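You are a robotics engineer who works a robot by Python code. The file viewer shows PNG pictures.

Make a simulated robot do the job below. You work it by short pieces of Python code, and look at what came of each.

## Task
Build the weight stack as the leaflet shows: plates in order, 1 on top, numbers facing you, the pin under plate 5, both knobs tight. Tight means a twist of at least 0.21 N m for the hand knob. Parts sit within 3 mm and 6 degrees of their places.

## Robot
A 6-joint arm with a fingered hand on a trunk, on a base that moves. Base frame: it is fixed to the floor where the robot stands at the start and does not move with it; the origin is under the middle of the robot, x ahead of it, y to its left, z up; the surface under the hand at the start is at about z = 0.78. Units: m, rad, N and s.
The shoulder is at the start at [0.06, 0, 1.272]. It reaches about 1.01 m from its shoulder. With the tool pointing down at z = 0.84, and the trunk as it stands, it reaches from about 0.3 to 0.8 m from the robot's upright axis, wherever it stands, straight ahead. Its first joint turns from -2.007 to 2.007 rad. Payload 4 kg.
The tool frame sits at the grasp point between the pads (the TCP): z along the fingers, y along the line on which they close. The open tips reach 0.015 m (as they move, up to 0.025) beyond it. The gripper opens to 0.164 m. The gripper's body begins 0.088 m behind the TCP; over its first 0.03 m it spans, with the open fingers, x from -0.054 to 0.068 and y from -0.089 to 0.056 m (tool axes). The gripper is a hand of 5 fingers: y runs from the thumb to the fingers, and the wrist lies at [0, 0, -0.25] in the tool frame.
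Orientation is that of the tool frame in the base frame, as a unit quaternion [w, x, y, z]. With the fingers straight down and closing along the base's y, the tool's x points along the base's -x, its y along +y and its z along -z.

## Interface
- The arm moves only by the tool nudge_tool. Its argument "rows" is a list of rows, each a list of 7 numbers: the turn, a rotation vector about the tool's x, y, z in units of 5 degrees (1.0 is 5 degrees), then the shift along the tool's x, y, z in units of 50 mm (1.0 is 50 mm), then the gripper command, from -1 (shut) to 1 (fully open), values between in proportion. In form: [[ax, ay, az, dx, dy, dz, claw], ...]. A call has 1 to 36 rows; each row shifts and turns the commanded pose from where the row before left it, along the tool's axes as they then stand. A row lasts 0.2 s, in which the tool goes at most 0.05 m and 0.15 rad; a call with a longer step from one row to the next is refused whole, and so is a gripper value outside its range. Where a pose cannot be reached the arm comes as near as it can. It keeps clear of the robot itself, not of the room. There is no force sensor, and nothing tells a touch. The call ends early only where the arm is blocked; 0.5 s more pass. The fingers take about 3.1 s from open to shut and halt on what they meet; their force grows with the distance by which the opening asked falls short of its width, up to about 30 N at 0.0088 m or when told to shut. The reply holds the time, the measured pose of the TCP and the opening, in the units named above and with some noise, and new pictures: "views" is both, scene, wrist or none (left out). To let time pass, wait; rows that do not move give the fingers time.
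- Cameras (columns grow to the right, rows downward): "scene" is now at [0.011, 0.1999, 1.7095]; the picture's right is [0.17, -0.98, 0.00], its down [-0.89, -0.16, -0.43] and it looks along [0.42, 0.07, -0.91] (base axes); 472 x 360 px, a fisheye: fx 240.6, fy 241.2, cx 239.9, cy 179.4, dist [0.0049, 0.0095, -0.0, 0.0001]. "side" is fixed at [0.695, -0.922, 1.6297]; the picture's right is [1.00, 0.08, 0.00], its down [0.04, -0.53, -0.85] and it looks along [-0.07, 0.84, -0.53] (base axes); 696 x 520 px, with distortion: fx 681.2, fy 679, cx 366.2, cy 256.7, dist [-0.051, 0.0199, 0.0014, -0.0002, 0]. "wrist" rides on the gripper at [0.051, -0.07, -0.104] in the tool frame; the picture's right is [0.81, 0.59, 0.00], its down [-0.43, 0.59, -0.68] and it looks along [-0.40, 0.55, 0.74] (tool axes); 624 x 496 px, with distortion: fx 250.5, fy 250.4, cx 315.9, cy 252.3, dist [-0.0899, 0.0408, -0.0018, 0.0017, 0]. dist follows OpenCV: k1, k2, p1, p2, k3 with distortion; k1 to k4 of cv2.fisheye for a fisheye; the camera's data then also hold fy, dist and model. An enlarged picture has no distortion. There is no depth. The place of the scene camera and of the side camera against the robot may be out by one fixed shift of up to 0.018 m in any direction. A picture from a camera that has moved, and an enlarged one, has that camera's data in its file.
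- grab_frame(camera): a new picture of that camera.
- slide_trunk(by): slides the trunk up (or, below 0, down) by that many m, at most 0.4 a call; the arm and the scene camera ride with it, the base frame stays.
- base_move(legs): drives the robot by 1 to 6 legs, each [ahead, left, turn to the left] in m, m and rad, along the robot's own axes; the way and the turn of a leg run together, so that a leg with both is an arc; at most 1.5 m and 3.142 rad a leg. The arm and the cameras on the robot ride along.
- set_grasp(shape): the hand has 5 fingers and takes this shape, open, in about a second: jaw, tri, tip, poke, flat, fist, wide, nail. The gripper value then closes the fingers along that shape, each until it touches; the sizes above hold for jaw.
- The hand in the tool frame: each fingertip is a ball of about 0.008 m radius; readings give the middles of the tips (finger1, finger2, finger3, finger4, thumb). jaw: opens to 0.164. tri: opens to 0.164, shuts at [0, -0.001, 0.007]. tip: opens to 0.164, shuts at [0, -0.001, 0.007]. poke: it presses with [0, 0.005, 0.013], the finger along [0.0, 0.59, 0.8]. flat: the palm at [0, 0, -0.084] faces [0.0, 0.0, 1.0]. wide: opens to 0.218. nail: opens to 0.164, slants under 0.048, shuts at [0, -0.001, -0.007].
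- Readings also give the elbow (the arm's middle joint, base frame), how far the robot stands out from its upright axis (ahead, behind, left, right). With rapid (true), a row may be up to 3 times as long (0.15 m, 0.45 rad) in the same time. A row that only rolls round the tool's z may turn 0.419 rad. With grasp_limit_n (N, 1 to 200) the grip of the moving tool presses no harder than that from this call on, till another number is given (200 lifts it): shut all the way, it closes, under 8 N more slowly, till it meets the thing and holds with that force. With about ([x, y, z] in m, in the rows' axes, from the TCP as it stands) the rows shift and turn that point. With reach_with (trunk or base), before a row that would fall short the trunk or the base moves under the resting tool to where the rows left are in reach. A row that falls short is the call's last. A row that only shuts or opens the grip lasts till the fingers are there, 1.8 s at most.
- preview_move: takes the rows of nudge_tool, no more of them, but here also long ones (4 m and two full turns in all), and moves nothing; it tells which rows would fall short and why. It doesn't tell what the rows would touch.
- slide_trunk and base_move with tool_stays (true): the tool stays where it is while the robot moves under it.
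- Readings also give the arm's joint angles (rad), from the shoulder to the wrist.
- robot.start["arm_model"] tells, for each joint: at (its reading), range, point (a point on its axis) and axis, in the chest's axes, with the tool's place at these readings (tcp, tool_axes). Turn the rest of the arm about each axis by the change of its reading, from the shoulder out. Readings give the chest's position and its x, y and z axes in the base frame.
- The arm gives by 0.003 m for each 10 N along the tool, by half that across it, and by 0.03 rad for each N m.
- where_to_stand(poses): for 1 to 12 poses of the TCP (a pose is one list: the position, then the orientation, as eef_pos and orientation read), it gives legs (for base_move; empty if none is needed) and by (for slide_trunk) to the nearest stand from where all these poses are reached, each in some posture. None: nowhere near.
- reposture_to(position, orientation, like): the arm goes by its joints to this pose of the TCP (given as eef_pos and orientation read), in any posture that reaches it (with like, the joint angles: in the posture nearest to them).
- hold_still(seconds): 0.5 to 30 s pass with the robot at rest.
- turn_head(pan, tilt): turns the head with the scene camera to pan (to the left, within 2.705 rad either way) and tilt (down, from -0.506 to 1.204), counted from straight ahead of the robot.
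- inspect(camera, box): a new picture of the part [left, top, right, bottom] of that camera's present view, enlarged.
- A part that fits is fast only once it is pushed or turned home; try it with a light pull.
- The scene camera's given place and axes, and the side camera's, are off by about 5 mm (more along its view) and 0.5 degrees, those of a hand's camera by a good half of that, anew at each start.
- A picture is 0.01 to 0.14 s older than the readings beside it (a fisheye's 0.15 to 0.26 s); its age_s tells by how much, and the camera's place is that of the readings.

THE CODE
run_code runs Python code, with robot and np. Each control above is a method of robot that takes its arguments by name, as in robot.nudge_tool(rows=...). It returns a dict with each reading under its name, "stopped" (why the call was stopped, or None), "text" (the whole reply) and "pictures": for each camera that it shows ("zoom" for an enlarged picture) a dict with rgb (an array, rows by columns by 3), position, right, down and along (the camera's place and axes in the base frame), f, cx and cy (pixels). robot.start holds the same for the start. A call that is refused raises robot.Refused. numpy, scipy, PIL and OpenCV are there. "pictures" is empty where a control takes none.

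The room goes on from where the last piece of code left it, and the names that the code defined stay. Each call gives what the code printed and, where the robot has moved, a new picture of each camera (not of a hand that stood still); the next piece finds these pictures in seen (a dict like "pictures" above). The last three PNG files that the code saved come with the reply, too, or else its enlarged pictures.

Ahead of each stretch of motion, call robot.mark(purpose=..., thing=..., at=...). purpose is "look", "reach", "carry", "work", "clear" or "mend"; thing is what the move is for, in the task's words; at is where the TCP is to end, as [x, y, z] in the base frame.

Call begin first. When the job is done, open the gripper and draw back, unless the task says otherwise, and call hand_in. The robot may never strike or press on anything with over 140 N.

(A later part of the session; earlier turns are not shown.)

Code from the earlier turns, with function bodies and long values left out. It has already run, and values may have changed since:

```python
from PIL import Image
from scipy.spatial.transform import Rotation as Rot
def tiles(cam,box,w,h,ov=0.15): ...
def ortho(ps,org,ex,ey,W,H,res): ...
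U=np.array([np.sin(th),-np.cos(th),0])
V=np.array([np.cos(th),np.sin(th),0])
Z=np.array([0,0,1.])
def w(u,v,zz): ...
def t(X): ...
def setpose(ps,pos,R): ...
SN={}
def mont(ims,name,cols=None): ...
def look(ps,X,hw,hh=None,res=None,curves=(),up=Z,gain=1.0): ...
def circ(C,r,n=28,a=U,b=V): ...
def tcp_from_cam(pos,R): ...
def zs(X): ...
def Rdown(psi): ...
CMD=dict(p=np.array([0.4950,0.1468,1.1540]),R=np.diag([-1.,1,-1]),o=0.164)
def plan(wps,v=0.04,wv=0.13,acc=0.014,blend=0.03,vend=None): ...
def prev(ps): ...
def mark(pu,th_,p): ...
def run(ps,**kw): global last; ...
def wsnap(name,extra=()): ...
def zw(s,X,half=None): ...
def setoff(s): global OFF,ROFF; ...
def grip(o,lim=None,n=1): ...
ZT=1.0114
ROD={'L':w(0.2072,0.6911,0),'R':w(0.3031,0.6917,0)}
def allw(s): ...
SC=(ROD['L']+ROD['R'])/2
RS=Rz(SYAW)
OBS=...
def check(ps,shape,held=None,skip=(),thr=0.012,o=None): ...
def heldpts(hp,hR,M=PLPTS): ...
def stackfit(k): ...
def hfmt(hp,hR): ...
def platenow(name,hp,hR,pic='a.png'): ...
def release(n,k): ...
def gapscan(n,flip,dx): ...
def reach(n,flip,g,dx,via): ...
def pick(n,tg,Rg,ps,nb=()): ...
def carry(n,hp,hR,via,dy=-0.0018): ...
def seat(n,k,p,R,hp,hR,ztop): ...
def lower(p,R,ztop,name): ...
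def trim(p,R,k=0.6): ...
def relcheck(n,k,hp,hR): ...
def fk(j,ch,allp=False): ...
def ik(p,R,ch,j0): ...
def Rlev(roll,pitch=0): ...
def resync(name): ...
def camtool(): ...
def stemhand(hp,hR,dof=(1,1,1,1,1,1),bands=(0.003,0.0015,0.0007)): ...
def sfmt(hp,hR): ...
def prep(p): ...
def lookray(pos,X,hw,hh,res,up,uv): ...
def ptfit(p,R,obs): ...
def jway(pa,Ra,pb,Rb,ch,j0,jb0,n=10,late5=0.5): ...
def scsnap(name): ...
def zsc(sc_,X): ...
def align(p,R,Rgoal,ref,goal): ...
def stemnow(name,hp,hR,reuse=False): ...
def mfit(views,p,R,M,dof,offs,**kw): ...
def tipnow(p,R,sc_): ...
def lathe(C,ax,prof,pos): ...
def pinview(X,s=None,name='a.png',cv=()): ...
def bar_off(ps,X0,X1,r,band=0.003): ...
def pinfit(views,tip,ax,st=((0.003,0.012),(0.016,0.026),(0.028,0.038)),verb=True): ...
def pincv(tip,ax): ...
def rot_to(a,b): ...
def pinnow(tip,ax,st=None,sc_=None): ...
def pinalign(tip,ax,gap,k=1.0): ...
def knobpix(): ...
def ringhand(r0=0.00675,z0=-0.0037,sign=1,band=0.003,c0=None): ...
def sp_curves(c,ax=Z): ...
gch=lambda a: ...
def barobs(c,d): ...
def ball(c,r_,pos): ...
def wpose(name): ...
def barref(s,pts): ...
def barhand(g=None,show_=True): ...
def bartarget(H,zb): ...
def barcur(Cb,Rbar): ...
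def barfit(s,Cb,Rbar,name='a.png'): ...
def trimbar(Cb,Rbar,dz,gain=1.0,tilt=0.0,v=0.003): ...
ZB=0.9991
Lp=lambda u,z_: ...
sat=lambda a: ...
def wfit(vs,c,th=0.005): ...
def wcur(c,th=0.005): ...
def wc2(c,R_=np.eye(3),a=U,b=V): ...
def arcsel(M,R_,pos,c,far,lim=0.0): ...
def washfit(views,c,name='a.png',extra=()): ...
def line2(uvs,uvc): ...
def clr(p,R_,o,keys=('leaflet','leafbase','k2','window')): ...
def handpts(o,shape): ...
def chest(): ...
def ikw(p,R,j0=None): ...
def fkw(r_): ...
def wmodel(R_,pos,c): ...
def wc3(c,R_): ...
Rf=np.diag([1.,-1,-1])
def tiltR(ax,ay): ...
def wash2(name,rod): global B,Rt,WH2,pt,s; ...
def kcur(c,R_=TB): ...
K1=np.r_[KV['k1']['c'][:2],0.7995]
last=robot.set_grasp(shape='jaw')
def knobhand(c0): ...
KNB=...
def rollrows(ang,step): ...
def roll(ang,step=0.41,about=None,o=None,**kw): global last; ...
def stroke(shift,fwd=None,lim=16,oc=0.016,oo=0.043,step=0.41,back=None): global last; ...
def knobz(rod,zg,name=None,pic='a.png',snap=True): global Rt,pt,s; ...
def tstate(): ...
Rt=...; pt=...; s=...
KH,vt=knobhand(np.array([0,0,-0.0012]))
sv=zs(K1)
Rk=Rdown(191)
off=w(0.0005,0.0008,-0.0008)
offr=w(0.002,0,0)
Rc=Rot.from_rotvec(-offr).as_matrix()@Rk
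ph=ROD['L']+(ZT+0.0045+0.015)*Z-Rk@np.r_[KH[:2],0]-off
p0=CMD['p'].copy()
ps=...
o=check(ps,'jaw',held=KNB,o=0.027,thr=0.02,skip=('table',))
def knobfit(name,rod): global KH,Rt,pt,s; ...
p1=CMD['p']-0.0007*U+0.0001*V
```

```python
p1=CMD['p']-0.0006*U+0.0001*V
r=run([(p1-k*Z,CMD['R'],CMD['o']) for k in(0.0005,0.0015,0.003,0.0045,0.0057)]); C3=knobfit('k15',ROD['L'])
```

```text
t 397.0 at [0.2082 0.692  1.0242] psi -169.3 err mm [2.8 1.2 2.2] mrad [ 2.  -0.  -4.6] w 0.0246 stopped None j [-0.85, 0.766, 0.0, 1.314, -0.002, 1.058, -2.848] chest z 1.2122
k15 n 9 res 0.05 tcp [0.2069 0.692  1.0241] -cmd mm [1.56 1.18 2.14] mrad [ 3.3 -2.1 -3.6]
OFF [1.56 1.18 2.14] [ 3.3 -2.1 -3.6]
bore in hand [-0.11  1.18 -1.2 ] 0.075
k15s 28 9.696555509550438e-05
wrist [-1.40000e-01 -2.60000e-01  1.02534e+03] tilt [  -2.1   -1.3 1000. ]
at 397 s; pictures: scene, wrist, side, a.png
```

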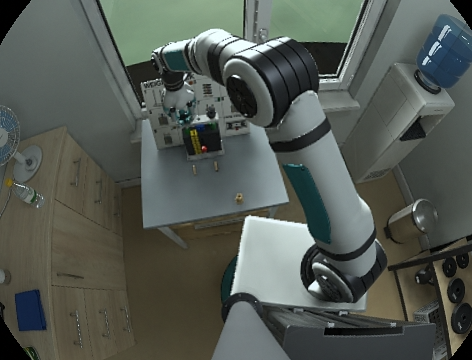

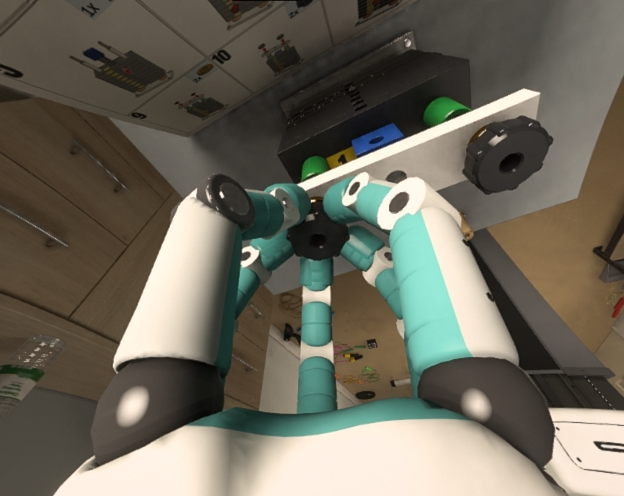

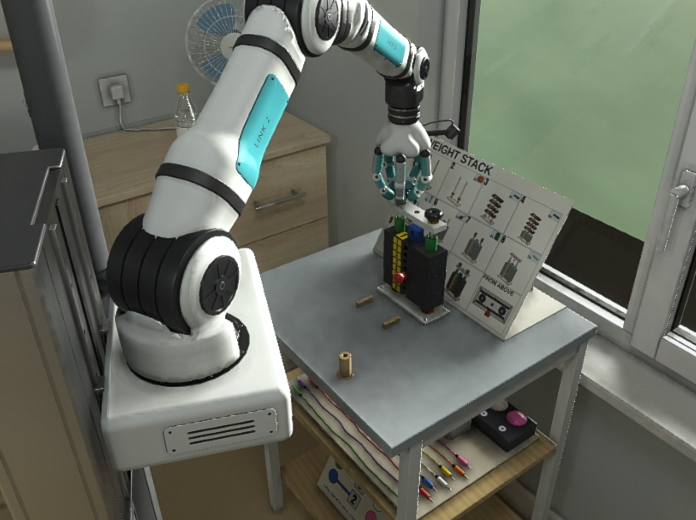

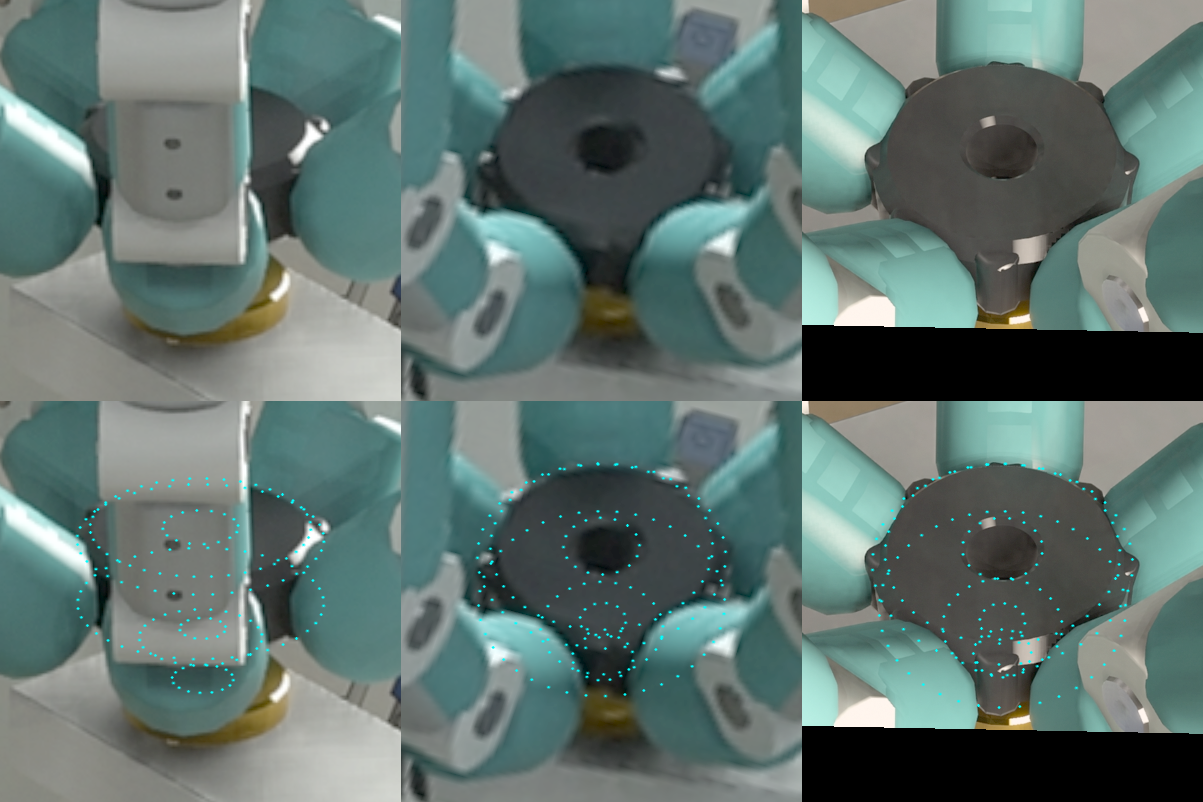

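```python
mark('work','second hand knob',CMD['p']-0.005*Z)
ab=Rt.T@(ROD['L']+1.0254*Z-pt); print(np.round(1000*ab,2))
r=roll(2.89-last['joint angles'][6],step=0.33,about=[ab[0],ab[1],0]); print(r['fingertips'])
zz=knobz(ROD['L'],1.0243,'k16')
```

```text
[ 0.08  0.95 -1.26]
t 401.2 at [0.2073 0.6917 1.0229] psi -137.9 err mm [2.3 1.2 0.9] mrad [ 3.4  1.4 -1.6] w 0.0244 stopped None j [-0.848, 0.763, 0.0, 1.321, 0.002, 1.052, 2.883] chest z 1.2127
[[0.0195, -0.0056, 0.0066], [0.0121, 0.0171, 0.0068], [-0.0122, 0.0176, 0.0062], [-0.0178, -0.0057, 0.0058], [-0.0002, -0.0195, 0.0057]]
k16 n 20 res 0.03 tcp [0.2063 0.6916 1.0231] -cmd mm [1.35 1.04 1.1 ] mrad [ 3.5  2.5 -0.4]
OFF [1.35 1.04 1.1 ] [ 3.5  2.5 -0.4]
  z 1.02510 res 0.164 lat 0.21
  z 1.02479 res 0.058 lat 0.11
tcp-rod [-0.91  0.52 -1.85]
at 401 s; pictures: scene, wrist, side, a.png
```

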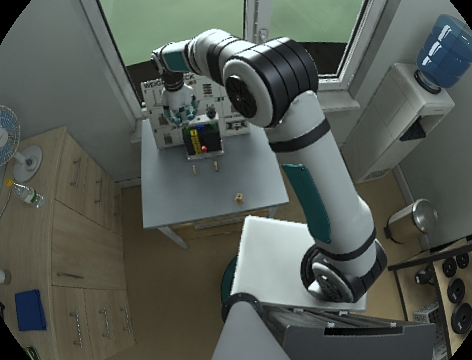

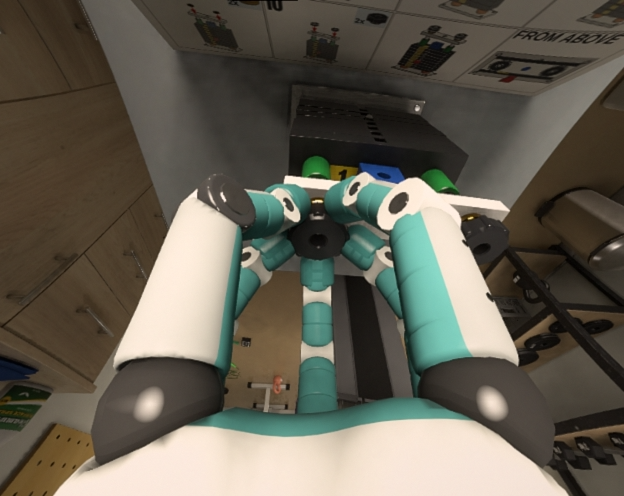

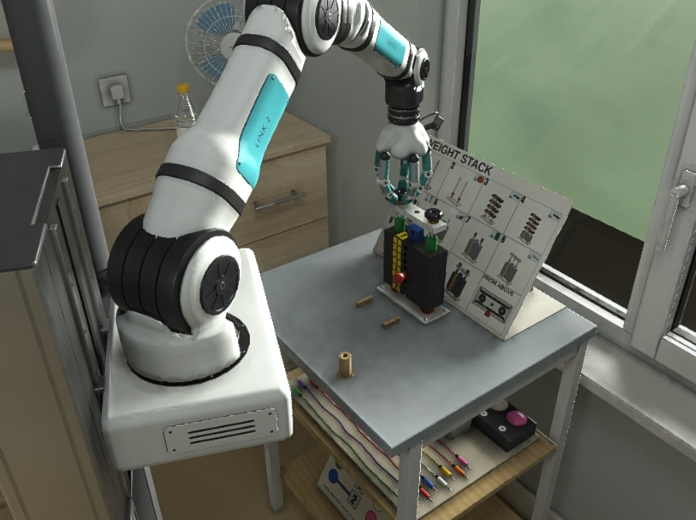

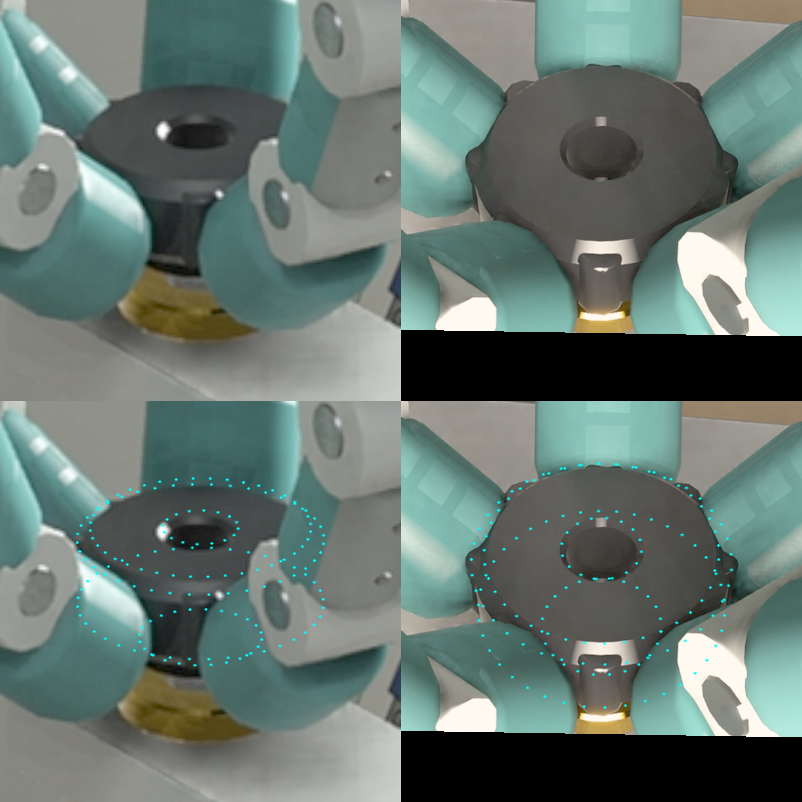

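```python
r=stroke(w(0.0006,-0.0005,0.0002))
zz=knobz(ROD['L'],1.0232,'k17')
```

```text
t 410.9 at [0.2078 0.6899 1.0211] psi -137.3 err mm [ 2.3 -0.1 -1.1] mrad [-0.9  2.8  8.5] w 0.0265 stopped None j [-0.848, 0.763, 0.0, 1.328, 0.003, 1.047, 2.875] chest z 1.2119
34 [[0.0202, -0.006, 0.0057], [0.0117, 0.017, 0.0064], [-0.0112, 0.0163, 0.0062], [-0.018, -0.0067, 0.0059], [-0.0006, -0.0214, 0.0058]]
k17 n 20 res 0.04 tcp [0.2067 0.6906 1.0201] -cmd mm [ 1.18  0.55 -2.12] mrad [1.7 2.7 7. ]
OFF [ 1.18  0.55 -2.12] [1.7 2.7 7. ]
  z 1.02347 res 0.167 lat 0.04
  z 1.02360 res 0.046 lat 0.03
tcp-rod [-0.48 -0.47 -3.46]
at 411 s; pictures: scene, wrist, side, a.png
```

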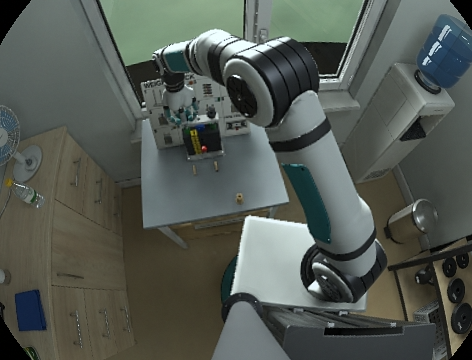

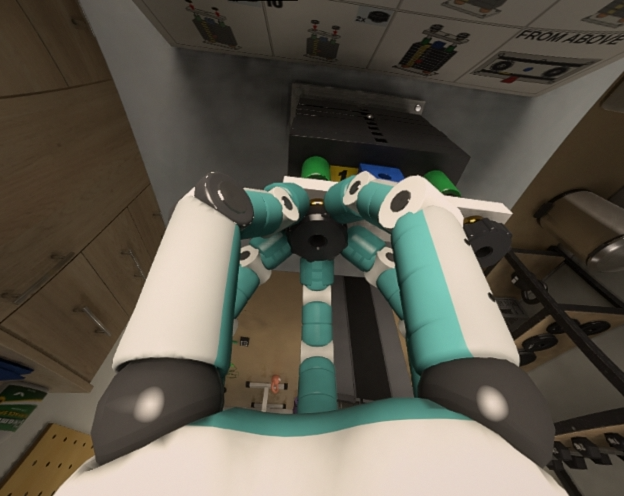

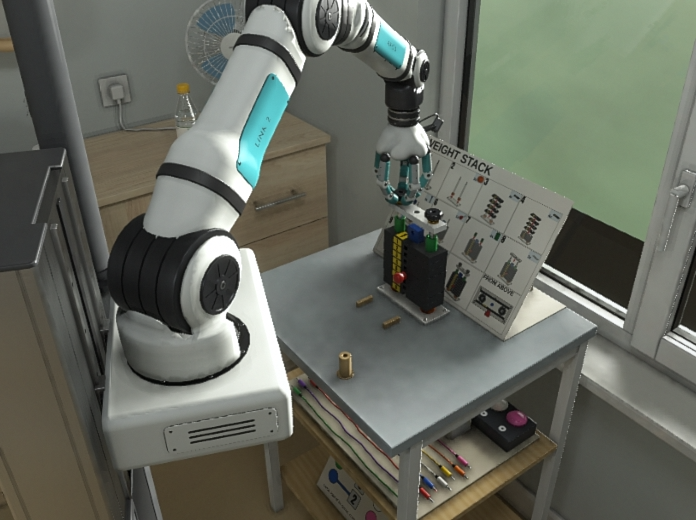

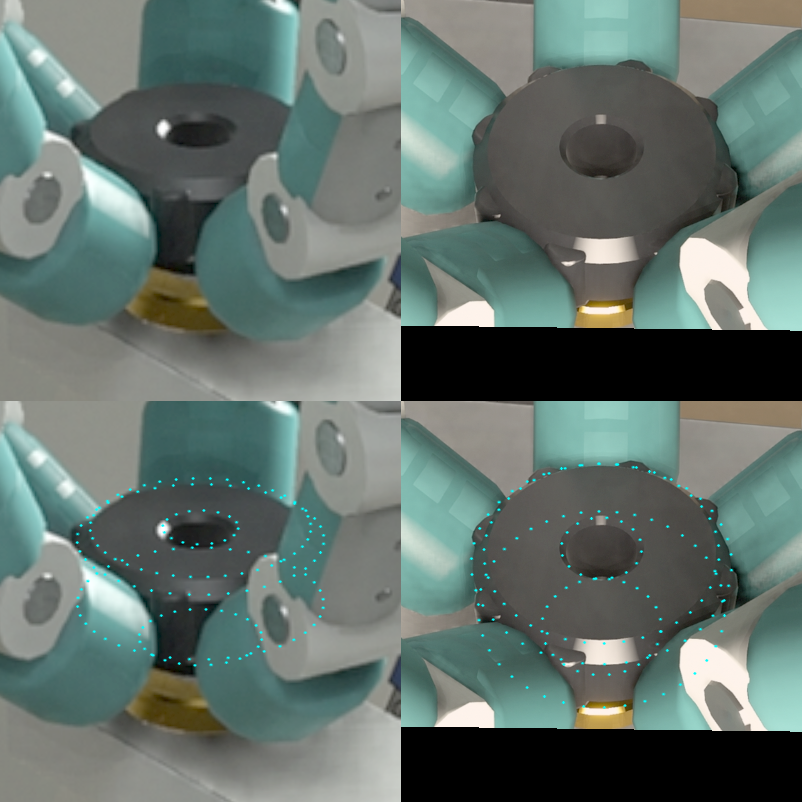

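```python
r=stroke(w(0.0003,0.0003,0.0005)); tstate()
zz=knobz(ROD['L'],1.0221,'k18')
```

```text
t 420.0 at [0.2092 0.6917 1.0238] psi -137.6 err mm [3.3 1.3 1.1] mrad [-0.8 -2.9  2.4] w 0.0252 stopped None j [-0.848, 0.764, 0.0, 1.319, 0.0, 1.058, 2.88] chest z 1.212
34 [[0.0188, -0.0059, 0.0071], [0.0122, 0.016, 0.0066], [-0.0131, 0.0165, 0.0056], [-0.0196, -0.007, 0.0063], [0.0001, -0.019, 0.0061]]
j7 2.880 roll err (mrad): joints -4.3 pose -2.4
k18 n 20 res 0.03 tcp [0.2071 0.6917 1.0228] -cmd mm [1.27 1.32 0.11] mrad [-0.6 -1.7  3.9]
OFF [1.27 1.32 0.11] [-0.6 -1.7  3.9]
  z 1.02288 res 0.151 lat 0.23
  z 1.02242 res 0.068 lat 0.16
tcp-rod [-0.09  0.6   0.16]
at 420 s; pictures: scene, wrist, side, a.png
```

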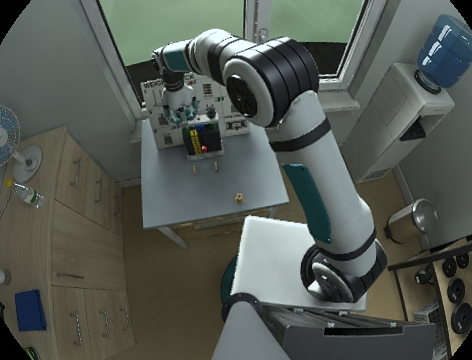

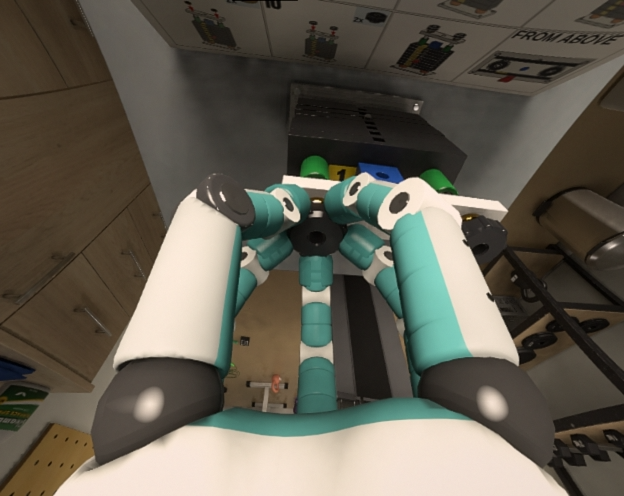

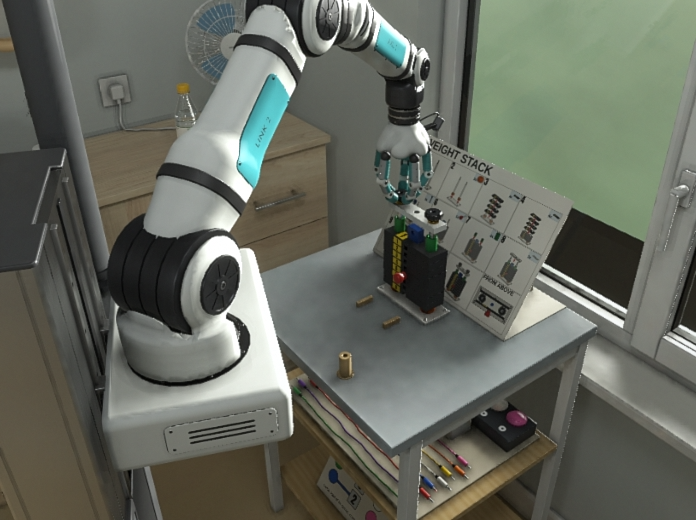

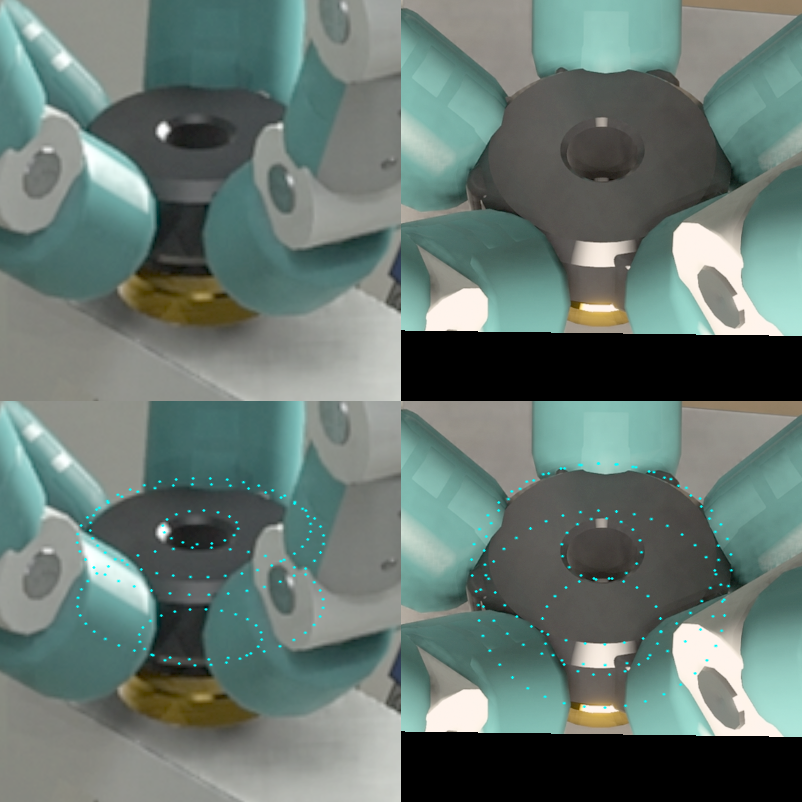

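```python
r=stroke(w(0.0,-0.0003,-0.0015)); tstate()
zz=knobz(ROD['L'],1.0209,'k19')
```

```text
t 429.5 at [0.2072 0.6912 1.0228] psi -137.7 err mm [1.4 1.2 1.6] mrad [-2.3  1.4  0.4] w 0.0255 stopped None j [-0.848, 0.763, 0.0, 1.323, 0.003, 1.054, 2.882] chest z 1.212
34 [[0.0188, -0.0069, 0.0058], [0.0121, 0.0164, 0.0062], [-0.0116, 0.0172, 0.0064], [-0.0191, -0.0059, 0.0065], [0.0001, -0.019, 0.0061]]
j7 2.882 roll err (mrad): joints -0.9 pose -0.4
k19 n 18 res 0.06 tcp [0.2069 0.6914 1.0221] -cmd mm [1.06 1.37 0.9 ] mrad [-0.4  1.6  0.5]
OFF [1.06 1.37 0.9 ] [-0.4  1.6  0.5]
  z 1.02090 res 0.186 lat 0.22
  z 1.02123 res 0.072 lat 0.15
tcp-rod [-0.3   0.35  1.04]
at 430 s; pictures: scene, wrist, side, a.png
```

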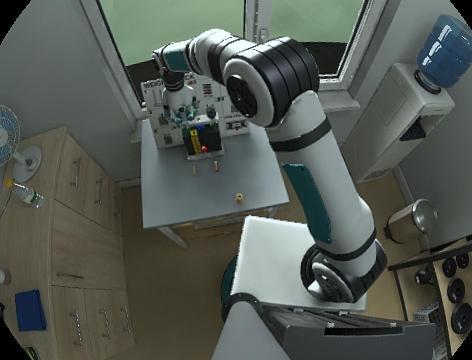

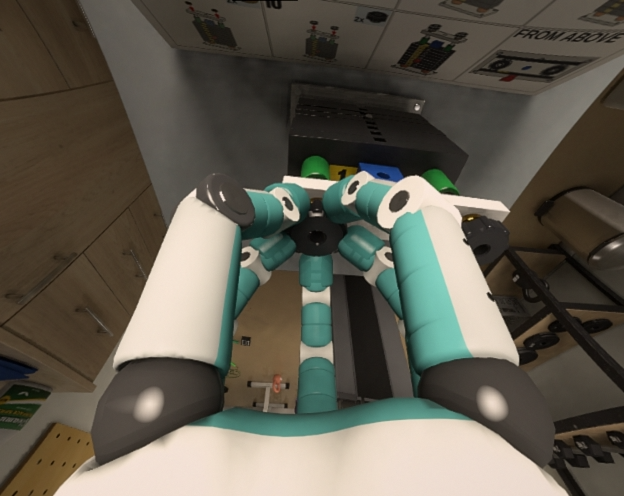

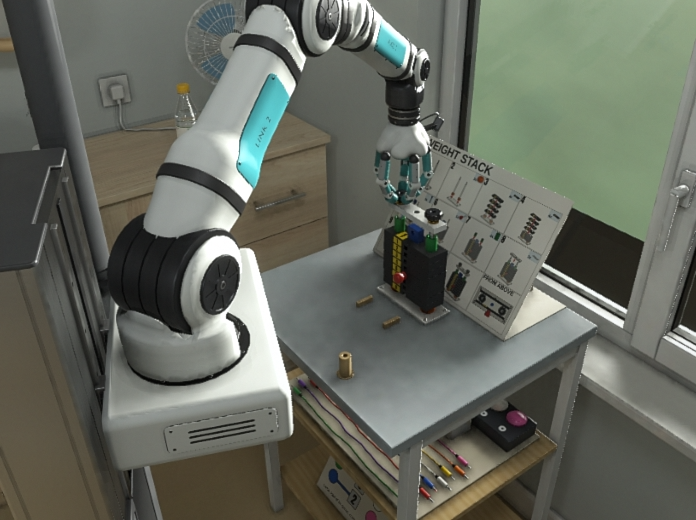

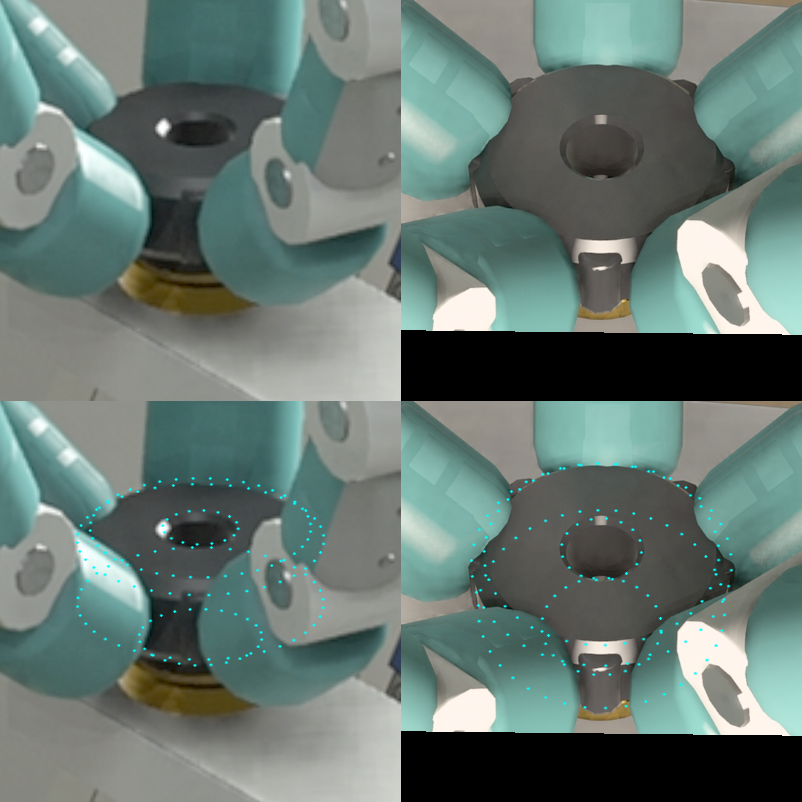

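```python
KT=[]
r=stroke(w(0.0001,-0.0002,-0.002),back=5.3,fwd=2.5); e=tstate(); base_e=np.mean(e)
s=wsnap('k20'); setoff(s); f0=np.array(r['fingertips'])
def twist(f): 
    a0=np.arctan2(f0[:,1],f0[:,0]); a1=np.arctan2(f[:,1],f[:,0]); return np.round(np.degrees((a1-a0+np.pi)%(2*np.pi)-np.pi),1)
if base_e>-7:
  for a_ in(0.6,0.45):
    r=roll(a_,step=0.2); e1,e2=tstate(); tw=twist(np.array(r['fingertips'])); print('finger twist',tw,tw.mean())
    if (e1+e2)/2-base_e<-6 or tw.mean()<-4: break
s=wsnap('k21'); setoff(s); mont(KT,'b.png')
```

```text
t 436.8 at [0.2088 0.6903 1.0202] psi 22.8 err mm [2.8 0.4 1. ] mrad [ 1.5 -2.8  2.1] w 0.0244 stopped None j [-0.848, 0.768, 0.0, 1.323, -0.003, 1.052, 0.087] chest z 1.212
25 [[0.0198, -0.006, 0.0072], [0.0121, 0.0164, 0.0062], [-0.0118, 0.0163, 0.0061], [-0.0193, -0.0064, 0.0069], [0.0001, -0.019, 0.0061]]
j7 0.087 roll err (mrad): joints 0.9 pose -2.1
k20 n 9 res 0.03 tcp [0.2073 0.69   1.0197] -cmd mm [1.34 0.12 0.53] mrad [-1.2 -4.3 -0.6]
OFF [1.34 0.12 0.53] [-1.2 -4.3 -0.6]
t 438.1 at [0.209  0.6901 1.02  ] psi -11.6 err mm [3.1 0.2 0.8] mrad [ 0.1 -0.6  1.7] w 0.0245 stopped None j [-0.848, 0.764, 0.0, 1.326, 0.002, 1.049, 0.681] chest z 1.212
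j7 0.681 roll err (mrad): joints -2.4 pose -1.7
finger twist [-2.  -3.9 -3.5 -1.8  0. ] -2.24
t 439.3 at [0.209  0.6898 1.0199] psi -36.9 err mm [ 3.1 -0.1  0.7] mrad [ 2.4 -4.  10.3] w 0.0247 stopped None j [-0.85, 0.766, 0.0, 1.326, -0.002, 1.047, 1.127] chest z 1.212
j7 1.127 roll err (mrad): joints -10.3 pose -10.3
finger twist [-2.  -3.9 -4.  -1.8  0. ] -2.3400000000000003
k21 n 25 res 0.04 tcp [0.207  0.6899 1.0192] -cmd mm [1.07 0.02 0.05] mrad [ 1.7 -1.6  9.6]
OFF [1.07 0.02 0.05] [ 1.7 -1.6  9.6]
at 439 s; pictures: scene, wrist, side, b.png
```

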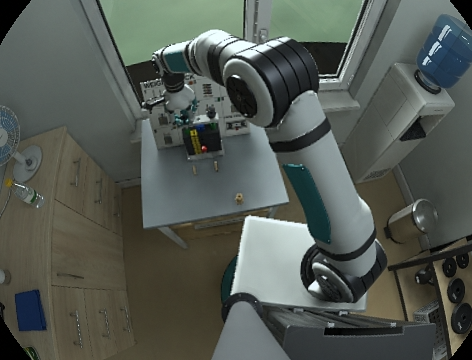

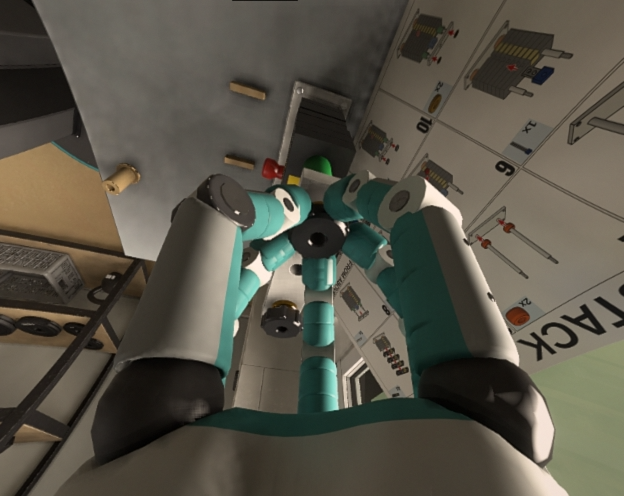

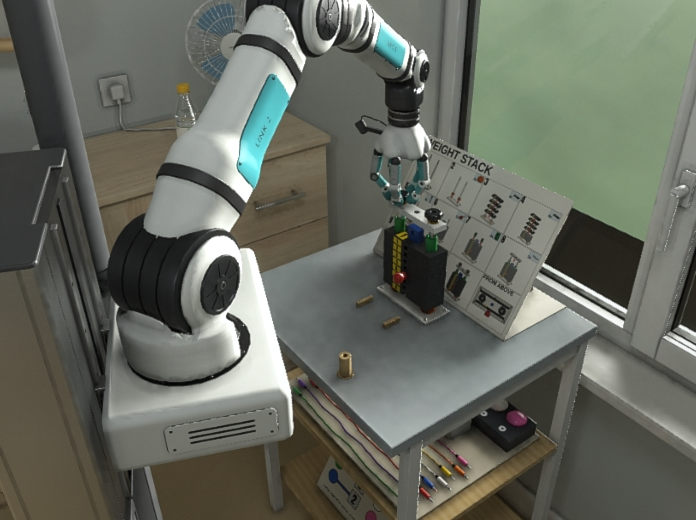

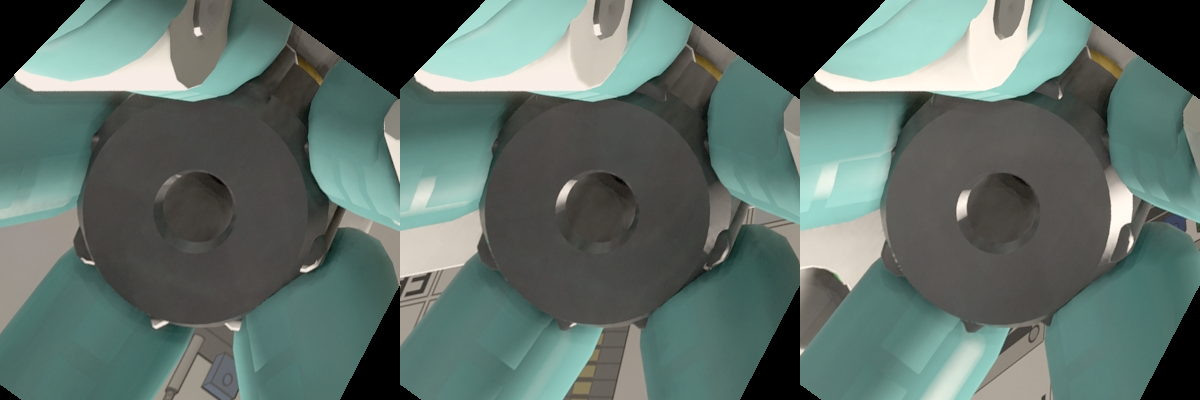

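```python
r=roll(0.3,step=0.15); e1,e2=tstate(); tw=twist(np.array(r['fingertips'])); print('finger twist',tw,tw.mean())
zz=knobz(ROD['L'],1.0200,'k22'); mont([KT[0]]+KT[-2:],'b.png')
```

```text
t 440.2 at [0.2088 0.6897 1.02  ] psi -53.8 err mm [ 2.9 -0.2  0.8] mrad [-2.   0.2 15.6] w 0.0246 stopped None j [-0.846, 0.766, 0.0, 1.325, 0.003, 1.051, 1.417] chest z 1.212
j7 1.417 roll err (mrad): joints -14.1 pose -15.6
finger twist [-4.8 -6.  -4.  -0.3  0. ] -3.0200000000000005
k22 n 16 res 0.04 tcp [0.2068 0.69   1.0194] -cmd mm [0.82 0.14 0.2 ] mrad [-1.2  1.4 17.5]
OFF [0.82 0.14 0.2 ] [-1.2  1.4 17.5]
  z 1.02117 res 0.172 lat 0.00
  z 1.02134 res 0.112 lat 0.30
tcp-rod [-0.44 -1.09 -1.86]
at 440 s; pictures: scene, wrist, side, a.png, b.png
```

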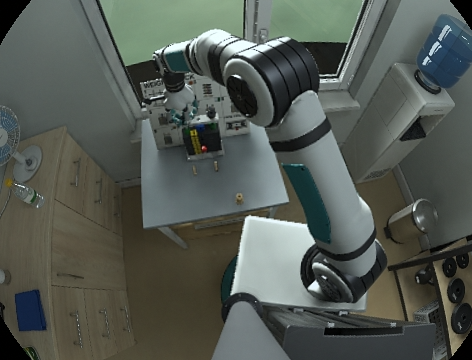

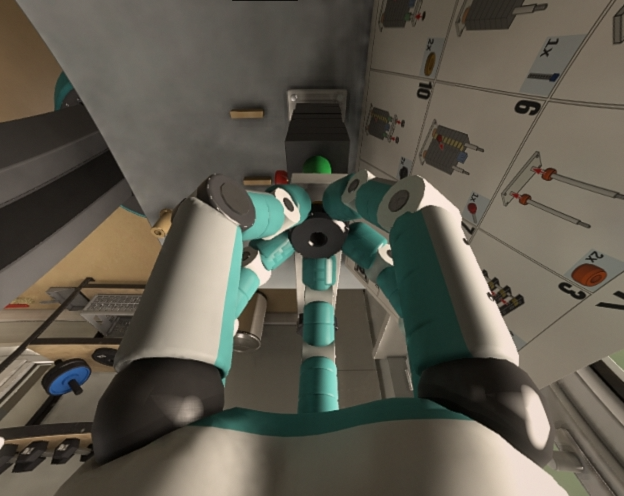

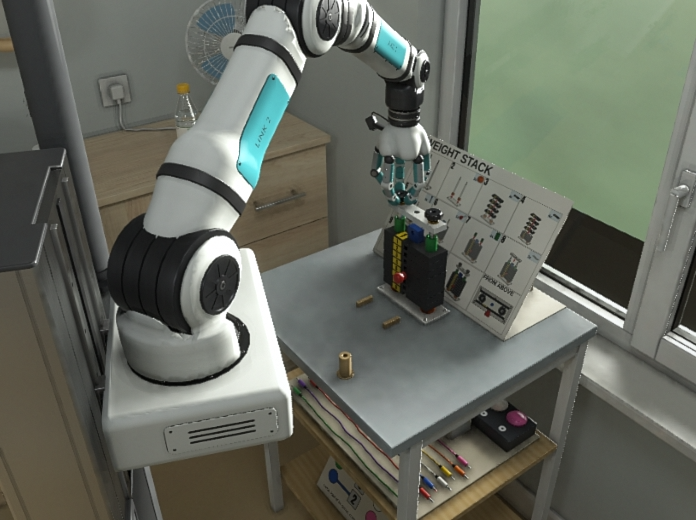

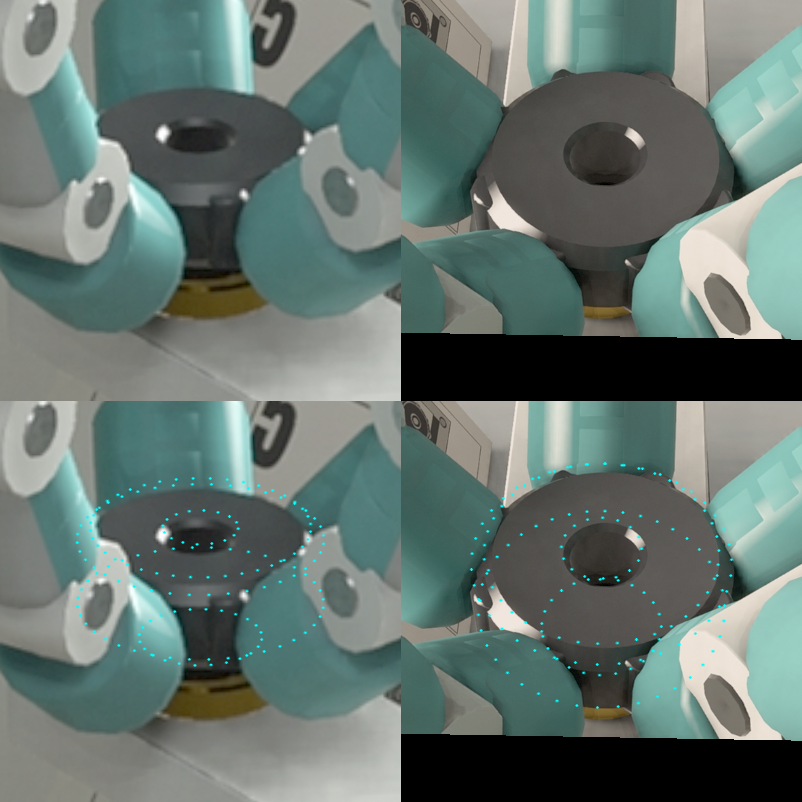

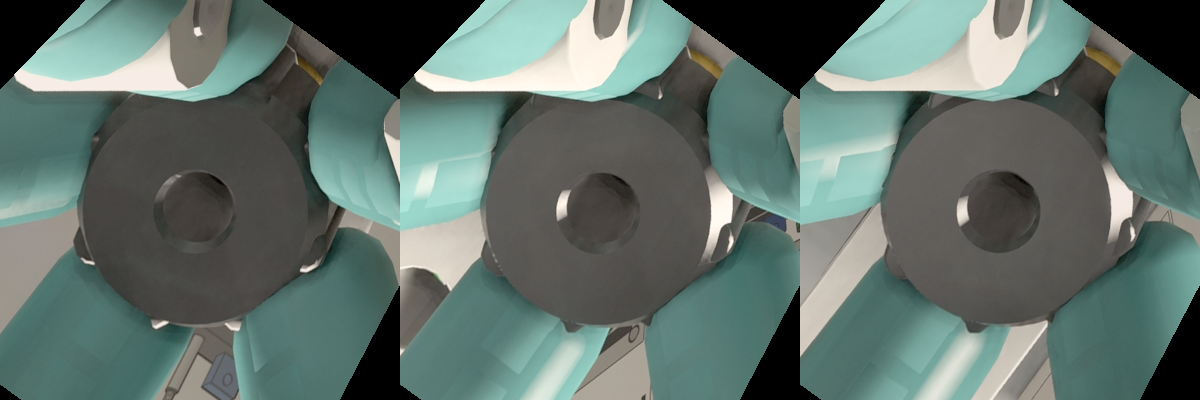

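```python
OBS['kL']=lambda X:np.hypot(np.maximum(np.linalg.norm(X[:,:2]-ROD['L'][:2],axis=1)-0.0172,0),np.maximum(abs(X[:,2]-1.0155)-0.0055,0))
p0=CMD['p'].copy(); pe=w(0.16,0.52,1.10); mark('clear','second hand knob',pe)
r=grip(0.048,200); tstate(); s=wsnap('k23'); setoff(s)
ps=plan([(p0+0.04*Z,None,0.06,0.025),(pe,Rdown(-20),0.164)],blend=0.02)
print(prev(ps)); o=check(ps,'jaw',thr=0.02)
if min(v[0] for v in o.values())>0.002:
    r=run(ps)
    s=wsnap('end')
    sv=setpose(tiles('side',[365,185,460,330],58,43),SN['side']['pos'],SN['side']['R'])
    z1=robot.inspect(camera='side',box=[335,185,495,335])['pictures']['zoom']; Image.fromarray(z1['rgb']).resize((1100,1031),Image.BICUBIC).save('a.png')
```

```text
t 442.2 at [0.208  0.6898 1.0194] psi -54.3 err mm [ 2.  -0.1  0.2] mrad [0.1 2.1 7.2] w 0.0483 stopped None j [-0.846, 0.768, 0.0, 1.325, 0.005, 1.047, 1.426] chest z 1.2121
[[0.0306, -0.0104, 0.0071], [0.0191, 0.0252, 0.0056], [-0.0187, 0.0265, 0.0059], [-0.0313, -0.0108, 0.0065], [0.0002, -0.0323, 0.006]]
j7 1.426 roll err (mrad): joints -4.0 pose -7.2
k23 n 17 res 0.05 tcp [0.2061 0.6899 1.0186] -cmd mm [ 0.12 -0.01 -0.56] mrad [-1.6  4.2  3.8]
OFF [ 0.12 -0.01 -0.56] [-1.6  4.2  3.8]
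every row is in reach
fingertips at the last pose, as now bent (base frame): [[0.478, 0.244, 1.093], [0.515, 0.247, 1.094], [0.53, 0.212, 1.094], [0.501, 0.187, 1.094], [0.469, 0.208, 1.094]]
9 rows; near: {'bar': (0.0092, 'f3', 0), 'waL': (0.0161, 'f2', 0), 'kL': (0.0065, 'f2', 0)}
t 444.6 at [0.163  0.5211 1.0992] psi -20.2 err mm [ 3.   1.1 -0.8] mrad [ 3.4 -5.3 -3. ] w 0.1108 stopped None j [-1.079, 0.363, 0.0, 1.756, -0.007, 1.021, 1.065] chest z 1.2121
end n 13 res 0.11 tcp [0.1597 0.5197 1.0994] -cmd mm [-0.31 -0.3  -0.6 ] mrad [2.2 1.5 2.2]
at 445 s; pictures: scene, wrist, side, a.png
```

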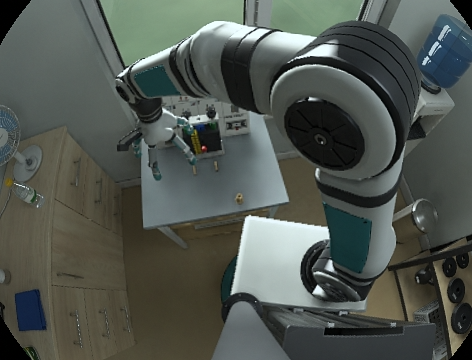

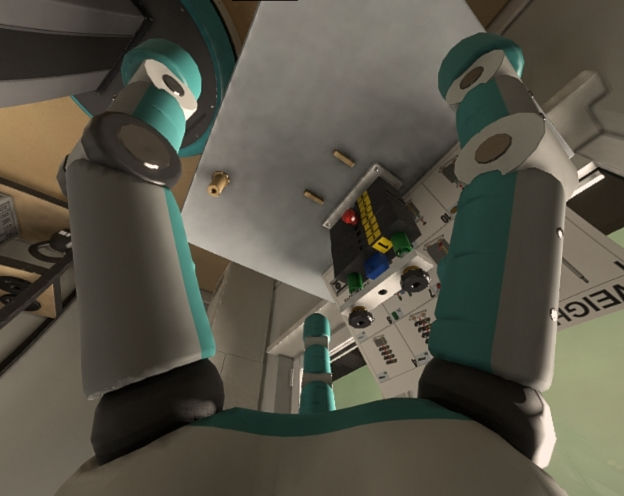

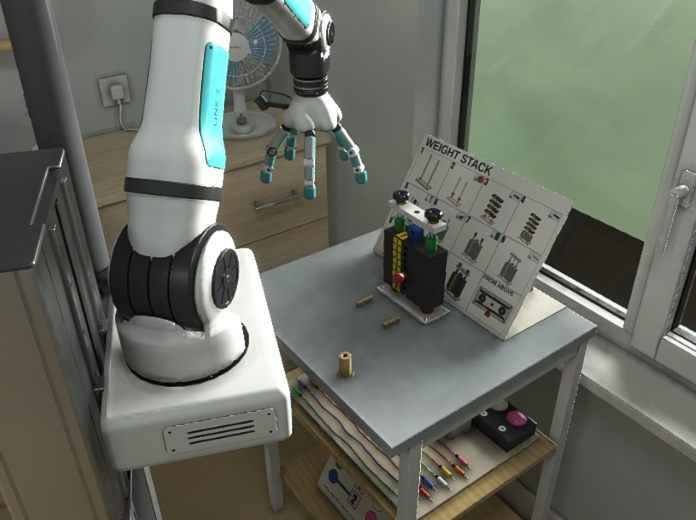

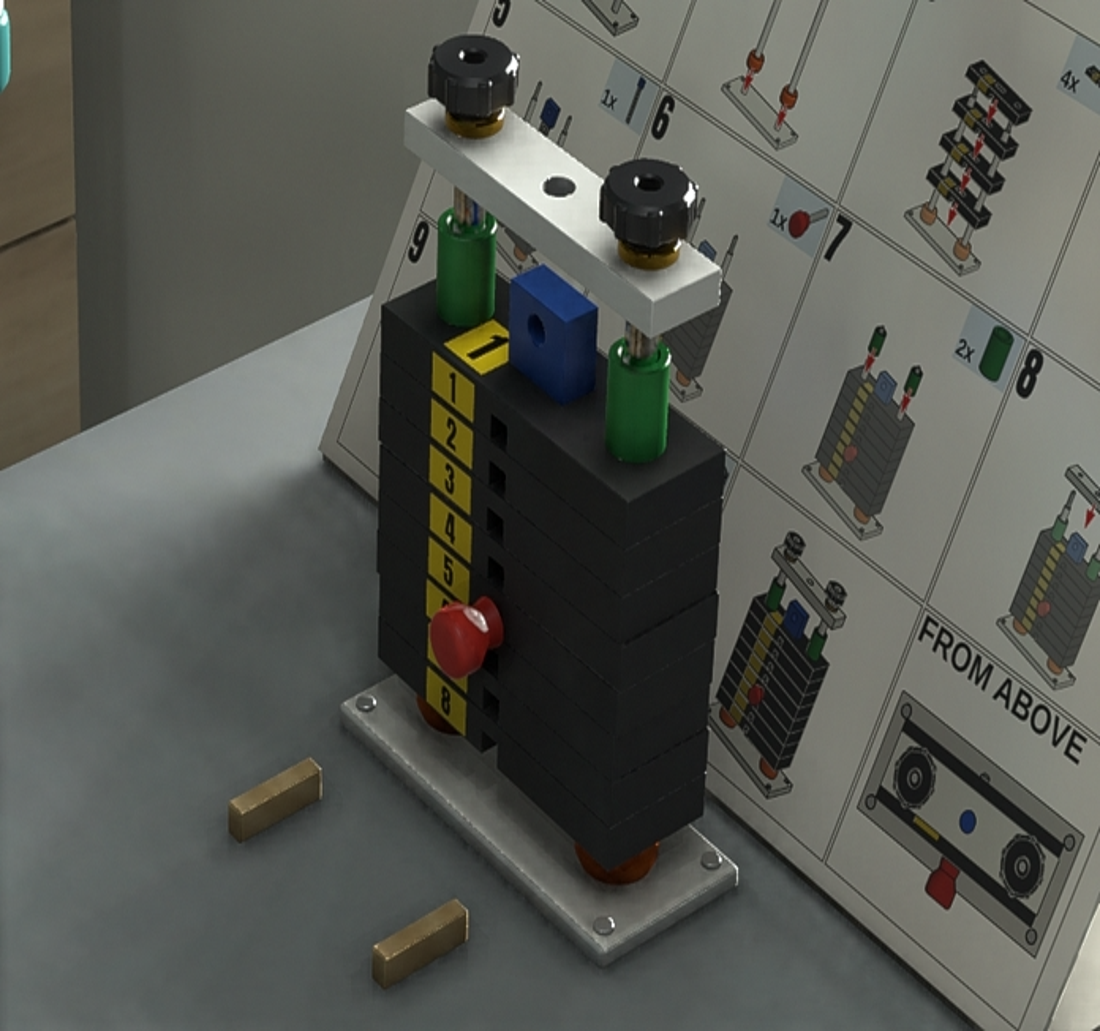

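```python
s=wsnap('end2'); wv=setpose(tiles('wrist',[310,165,440,335],78,62),s['pos'],s['R'])
O=SC*[1,1,0]-0.024*RS[:,1]-0.085*RS[:,0]+0.95*Z
g=lambda im:np.clip(255*(im/255.)**(1/1.5),0,255).astype(np.uint8)
fr=[g(ortho(v_,O,RS[:,0],-Z,680,680,0.00025)) for v_ in(wv,sv)]
mont(fr,'a.png')
ims=[]
for k in 'LR':
    c=ROD[k]+1.0200*Z; v_=zs(c-0.01*Z)
    ims.append(look(v_,c-0.014*Z,0.028,gain=1.6,curves=[circ(c+0.0008*Z,0.0143,30),circ(ROD[k]+(ZB+0.0005)*Z,0.011,30),circ(ROD[k]+0.9661*Z,0.011,30)]))
    v2=zw(s,c-0.01*Z); ims.append(look(v2,c-0.014*Z,0.028,gain=1.6,curves=[circ(c+0.0008*Z,0.0143,30),circ(ROD[k]+(ZB+0.0005)*Z,0.011,30)]))
mont(ims,'b.png',2)
print(np.round(t(np.array(last['eef_pos'])),3))
```

```text
end2 n 18 res 0.05 tcp [0.1611 0.5187 1.0992] -cmd mm [ 1.12 -1.29 -0.79] mrad [4.  3.5 5.9]
[0.163 0.521 1.099]
at 445 s; pictures: a.png, b.png
```

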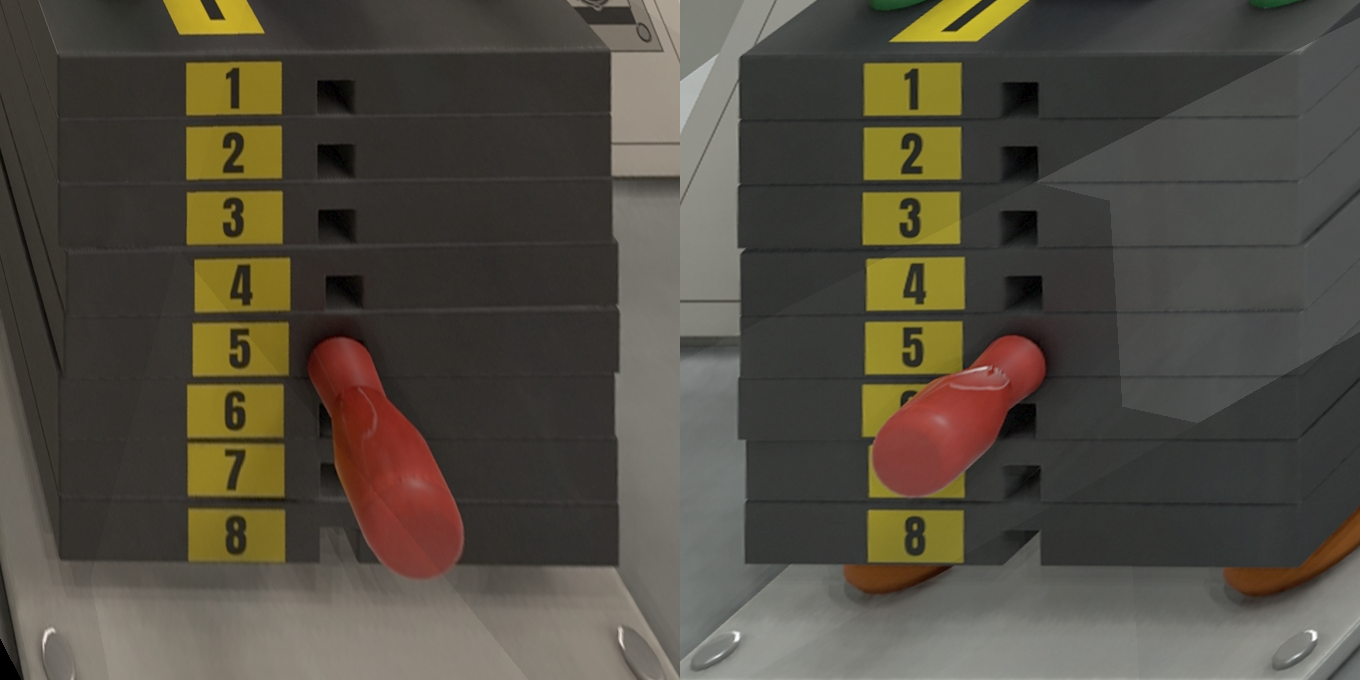

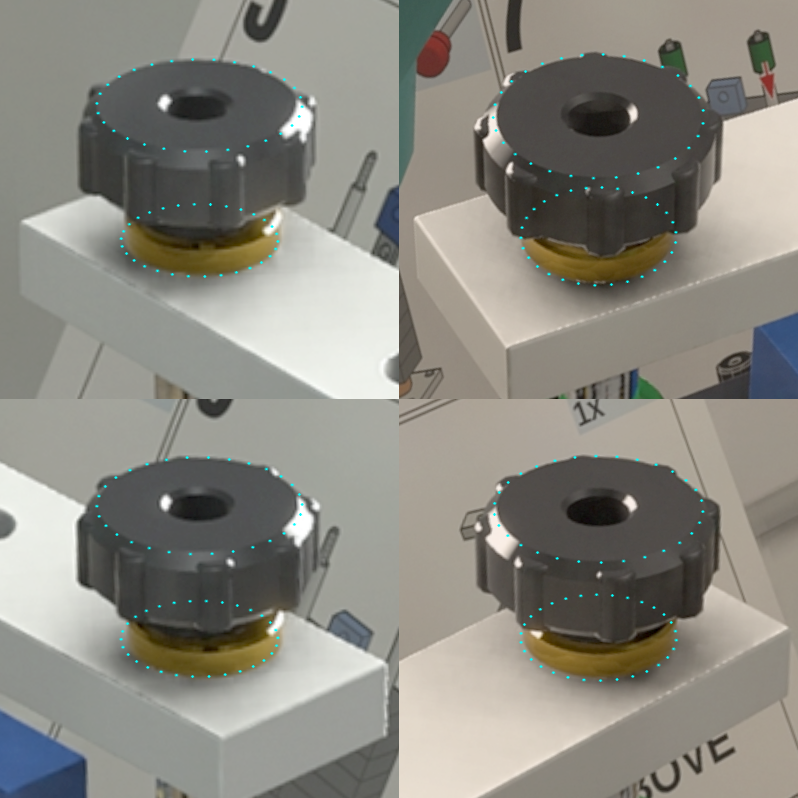

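Request:
hand_in()

```text
Handed in.
```

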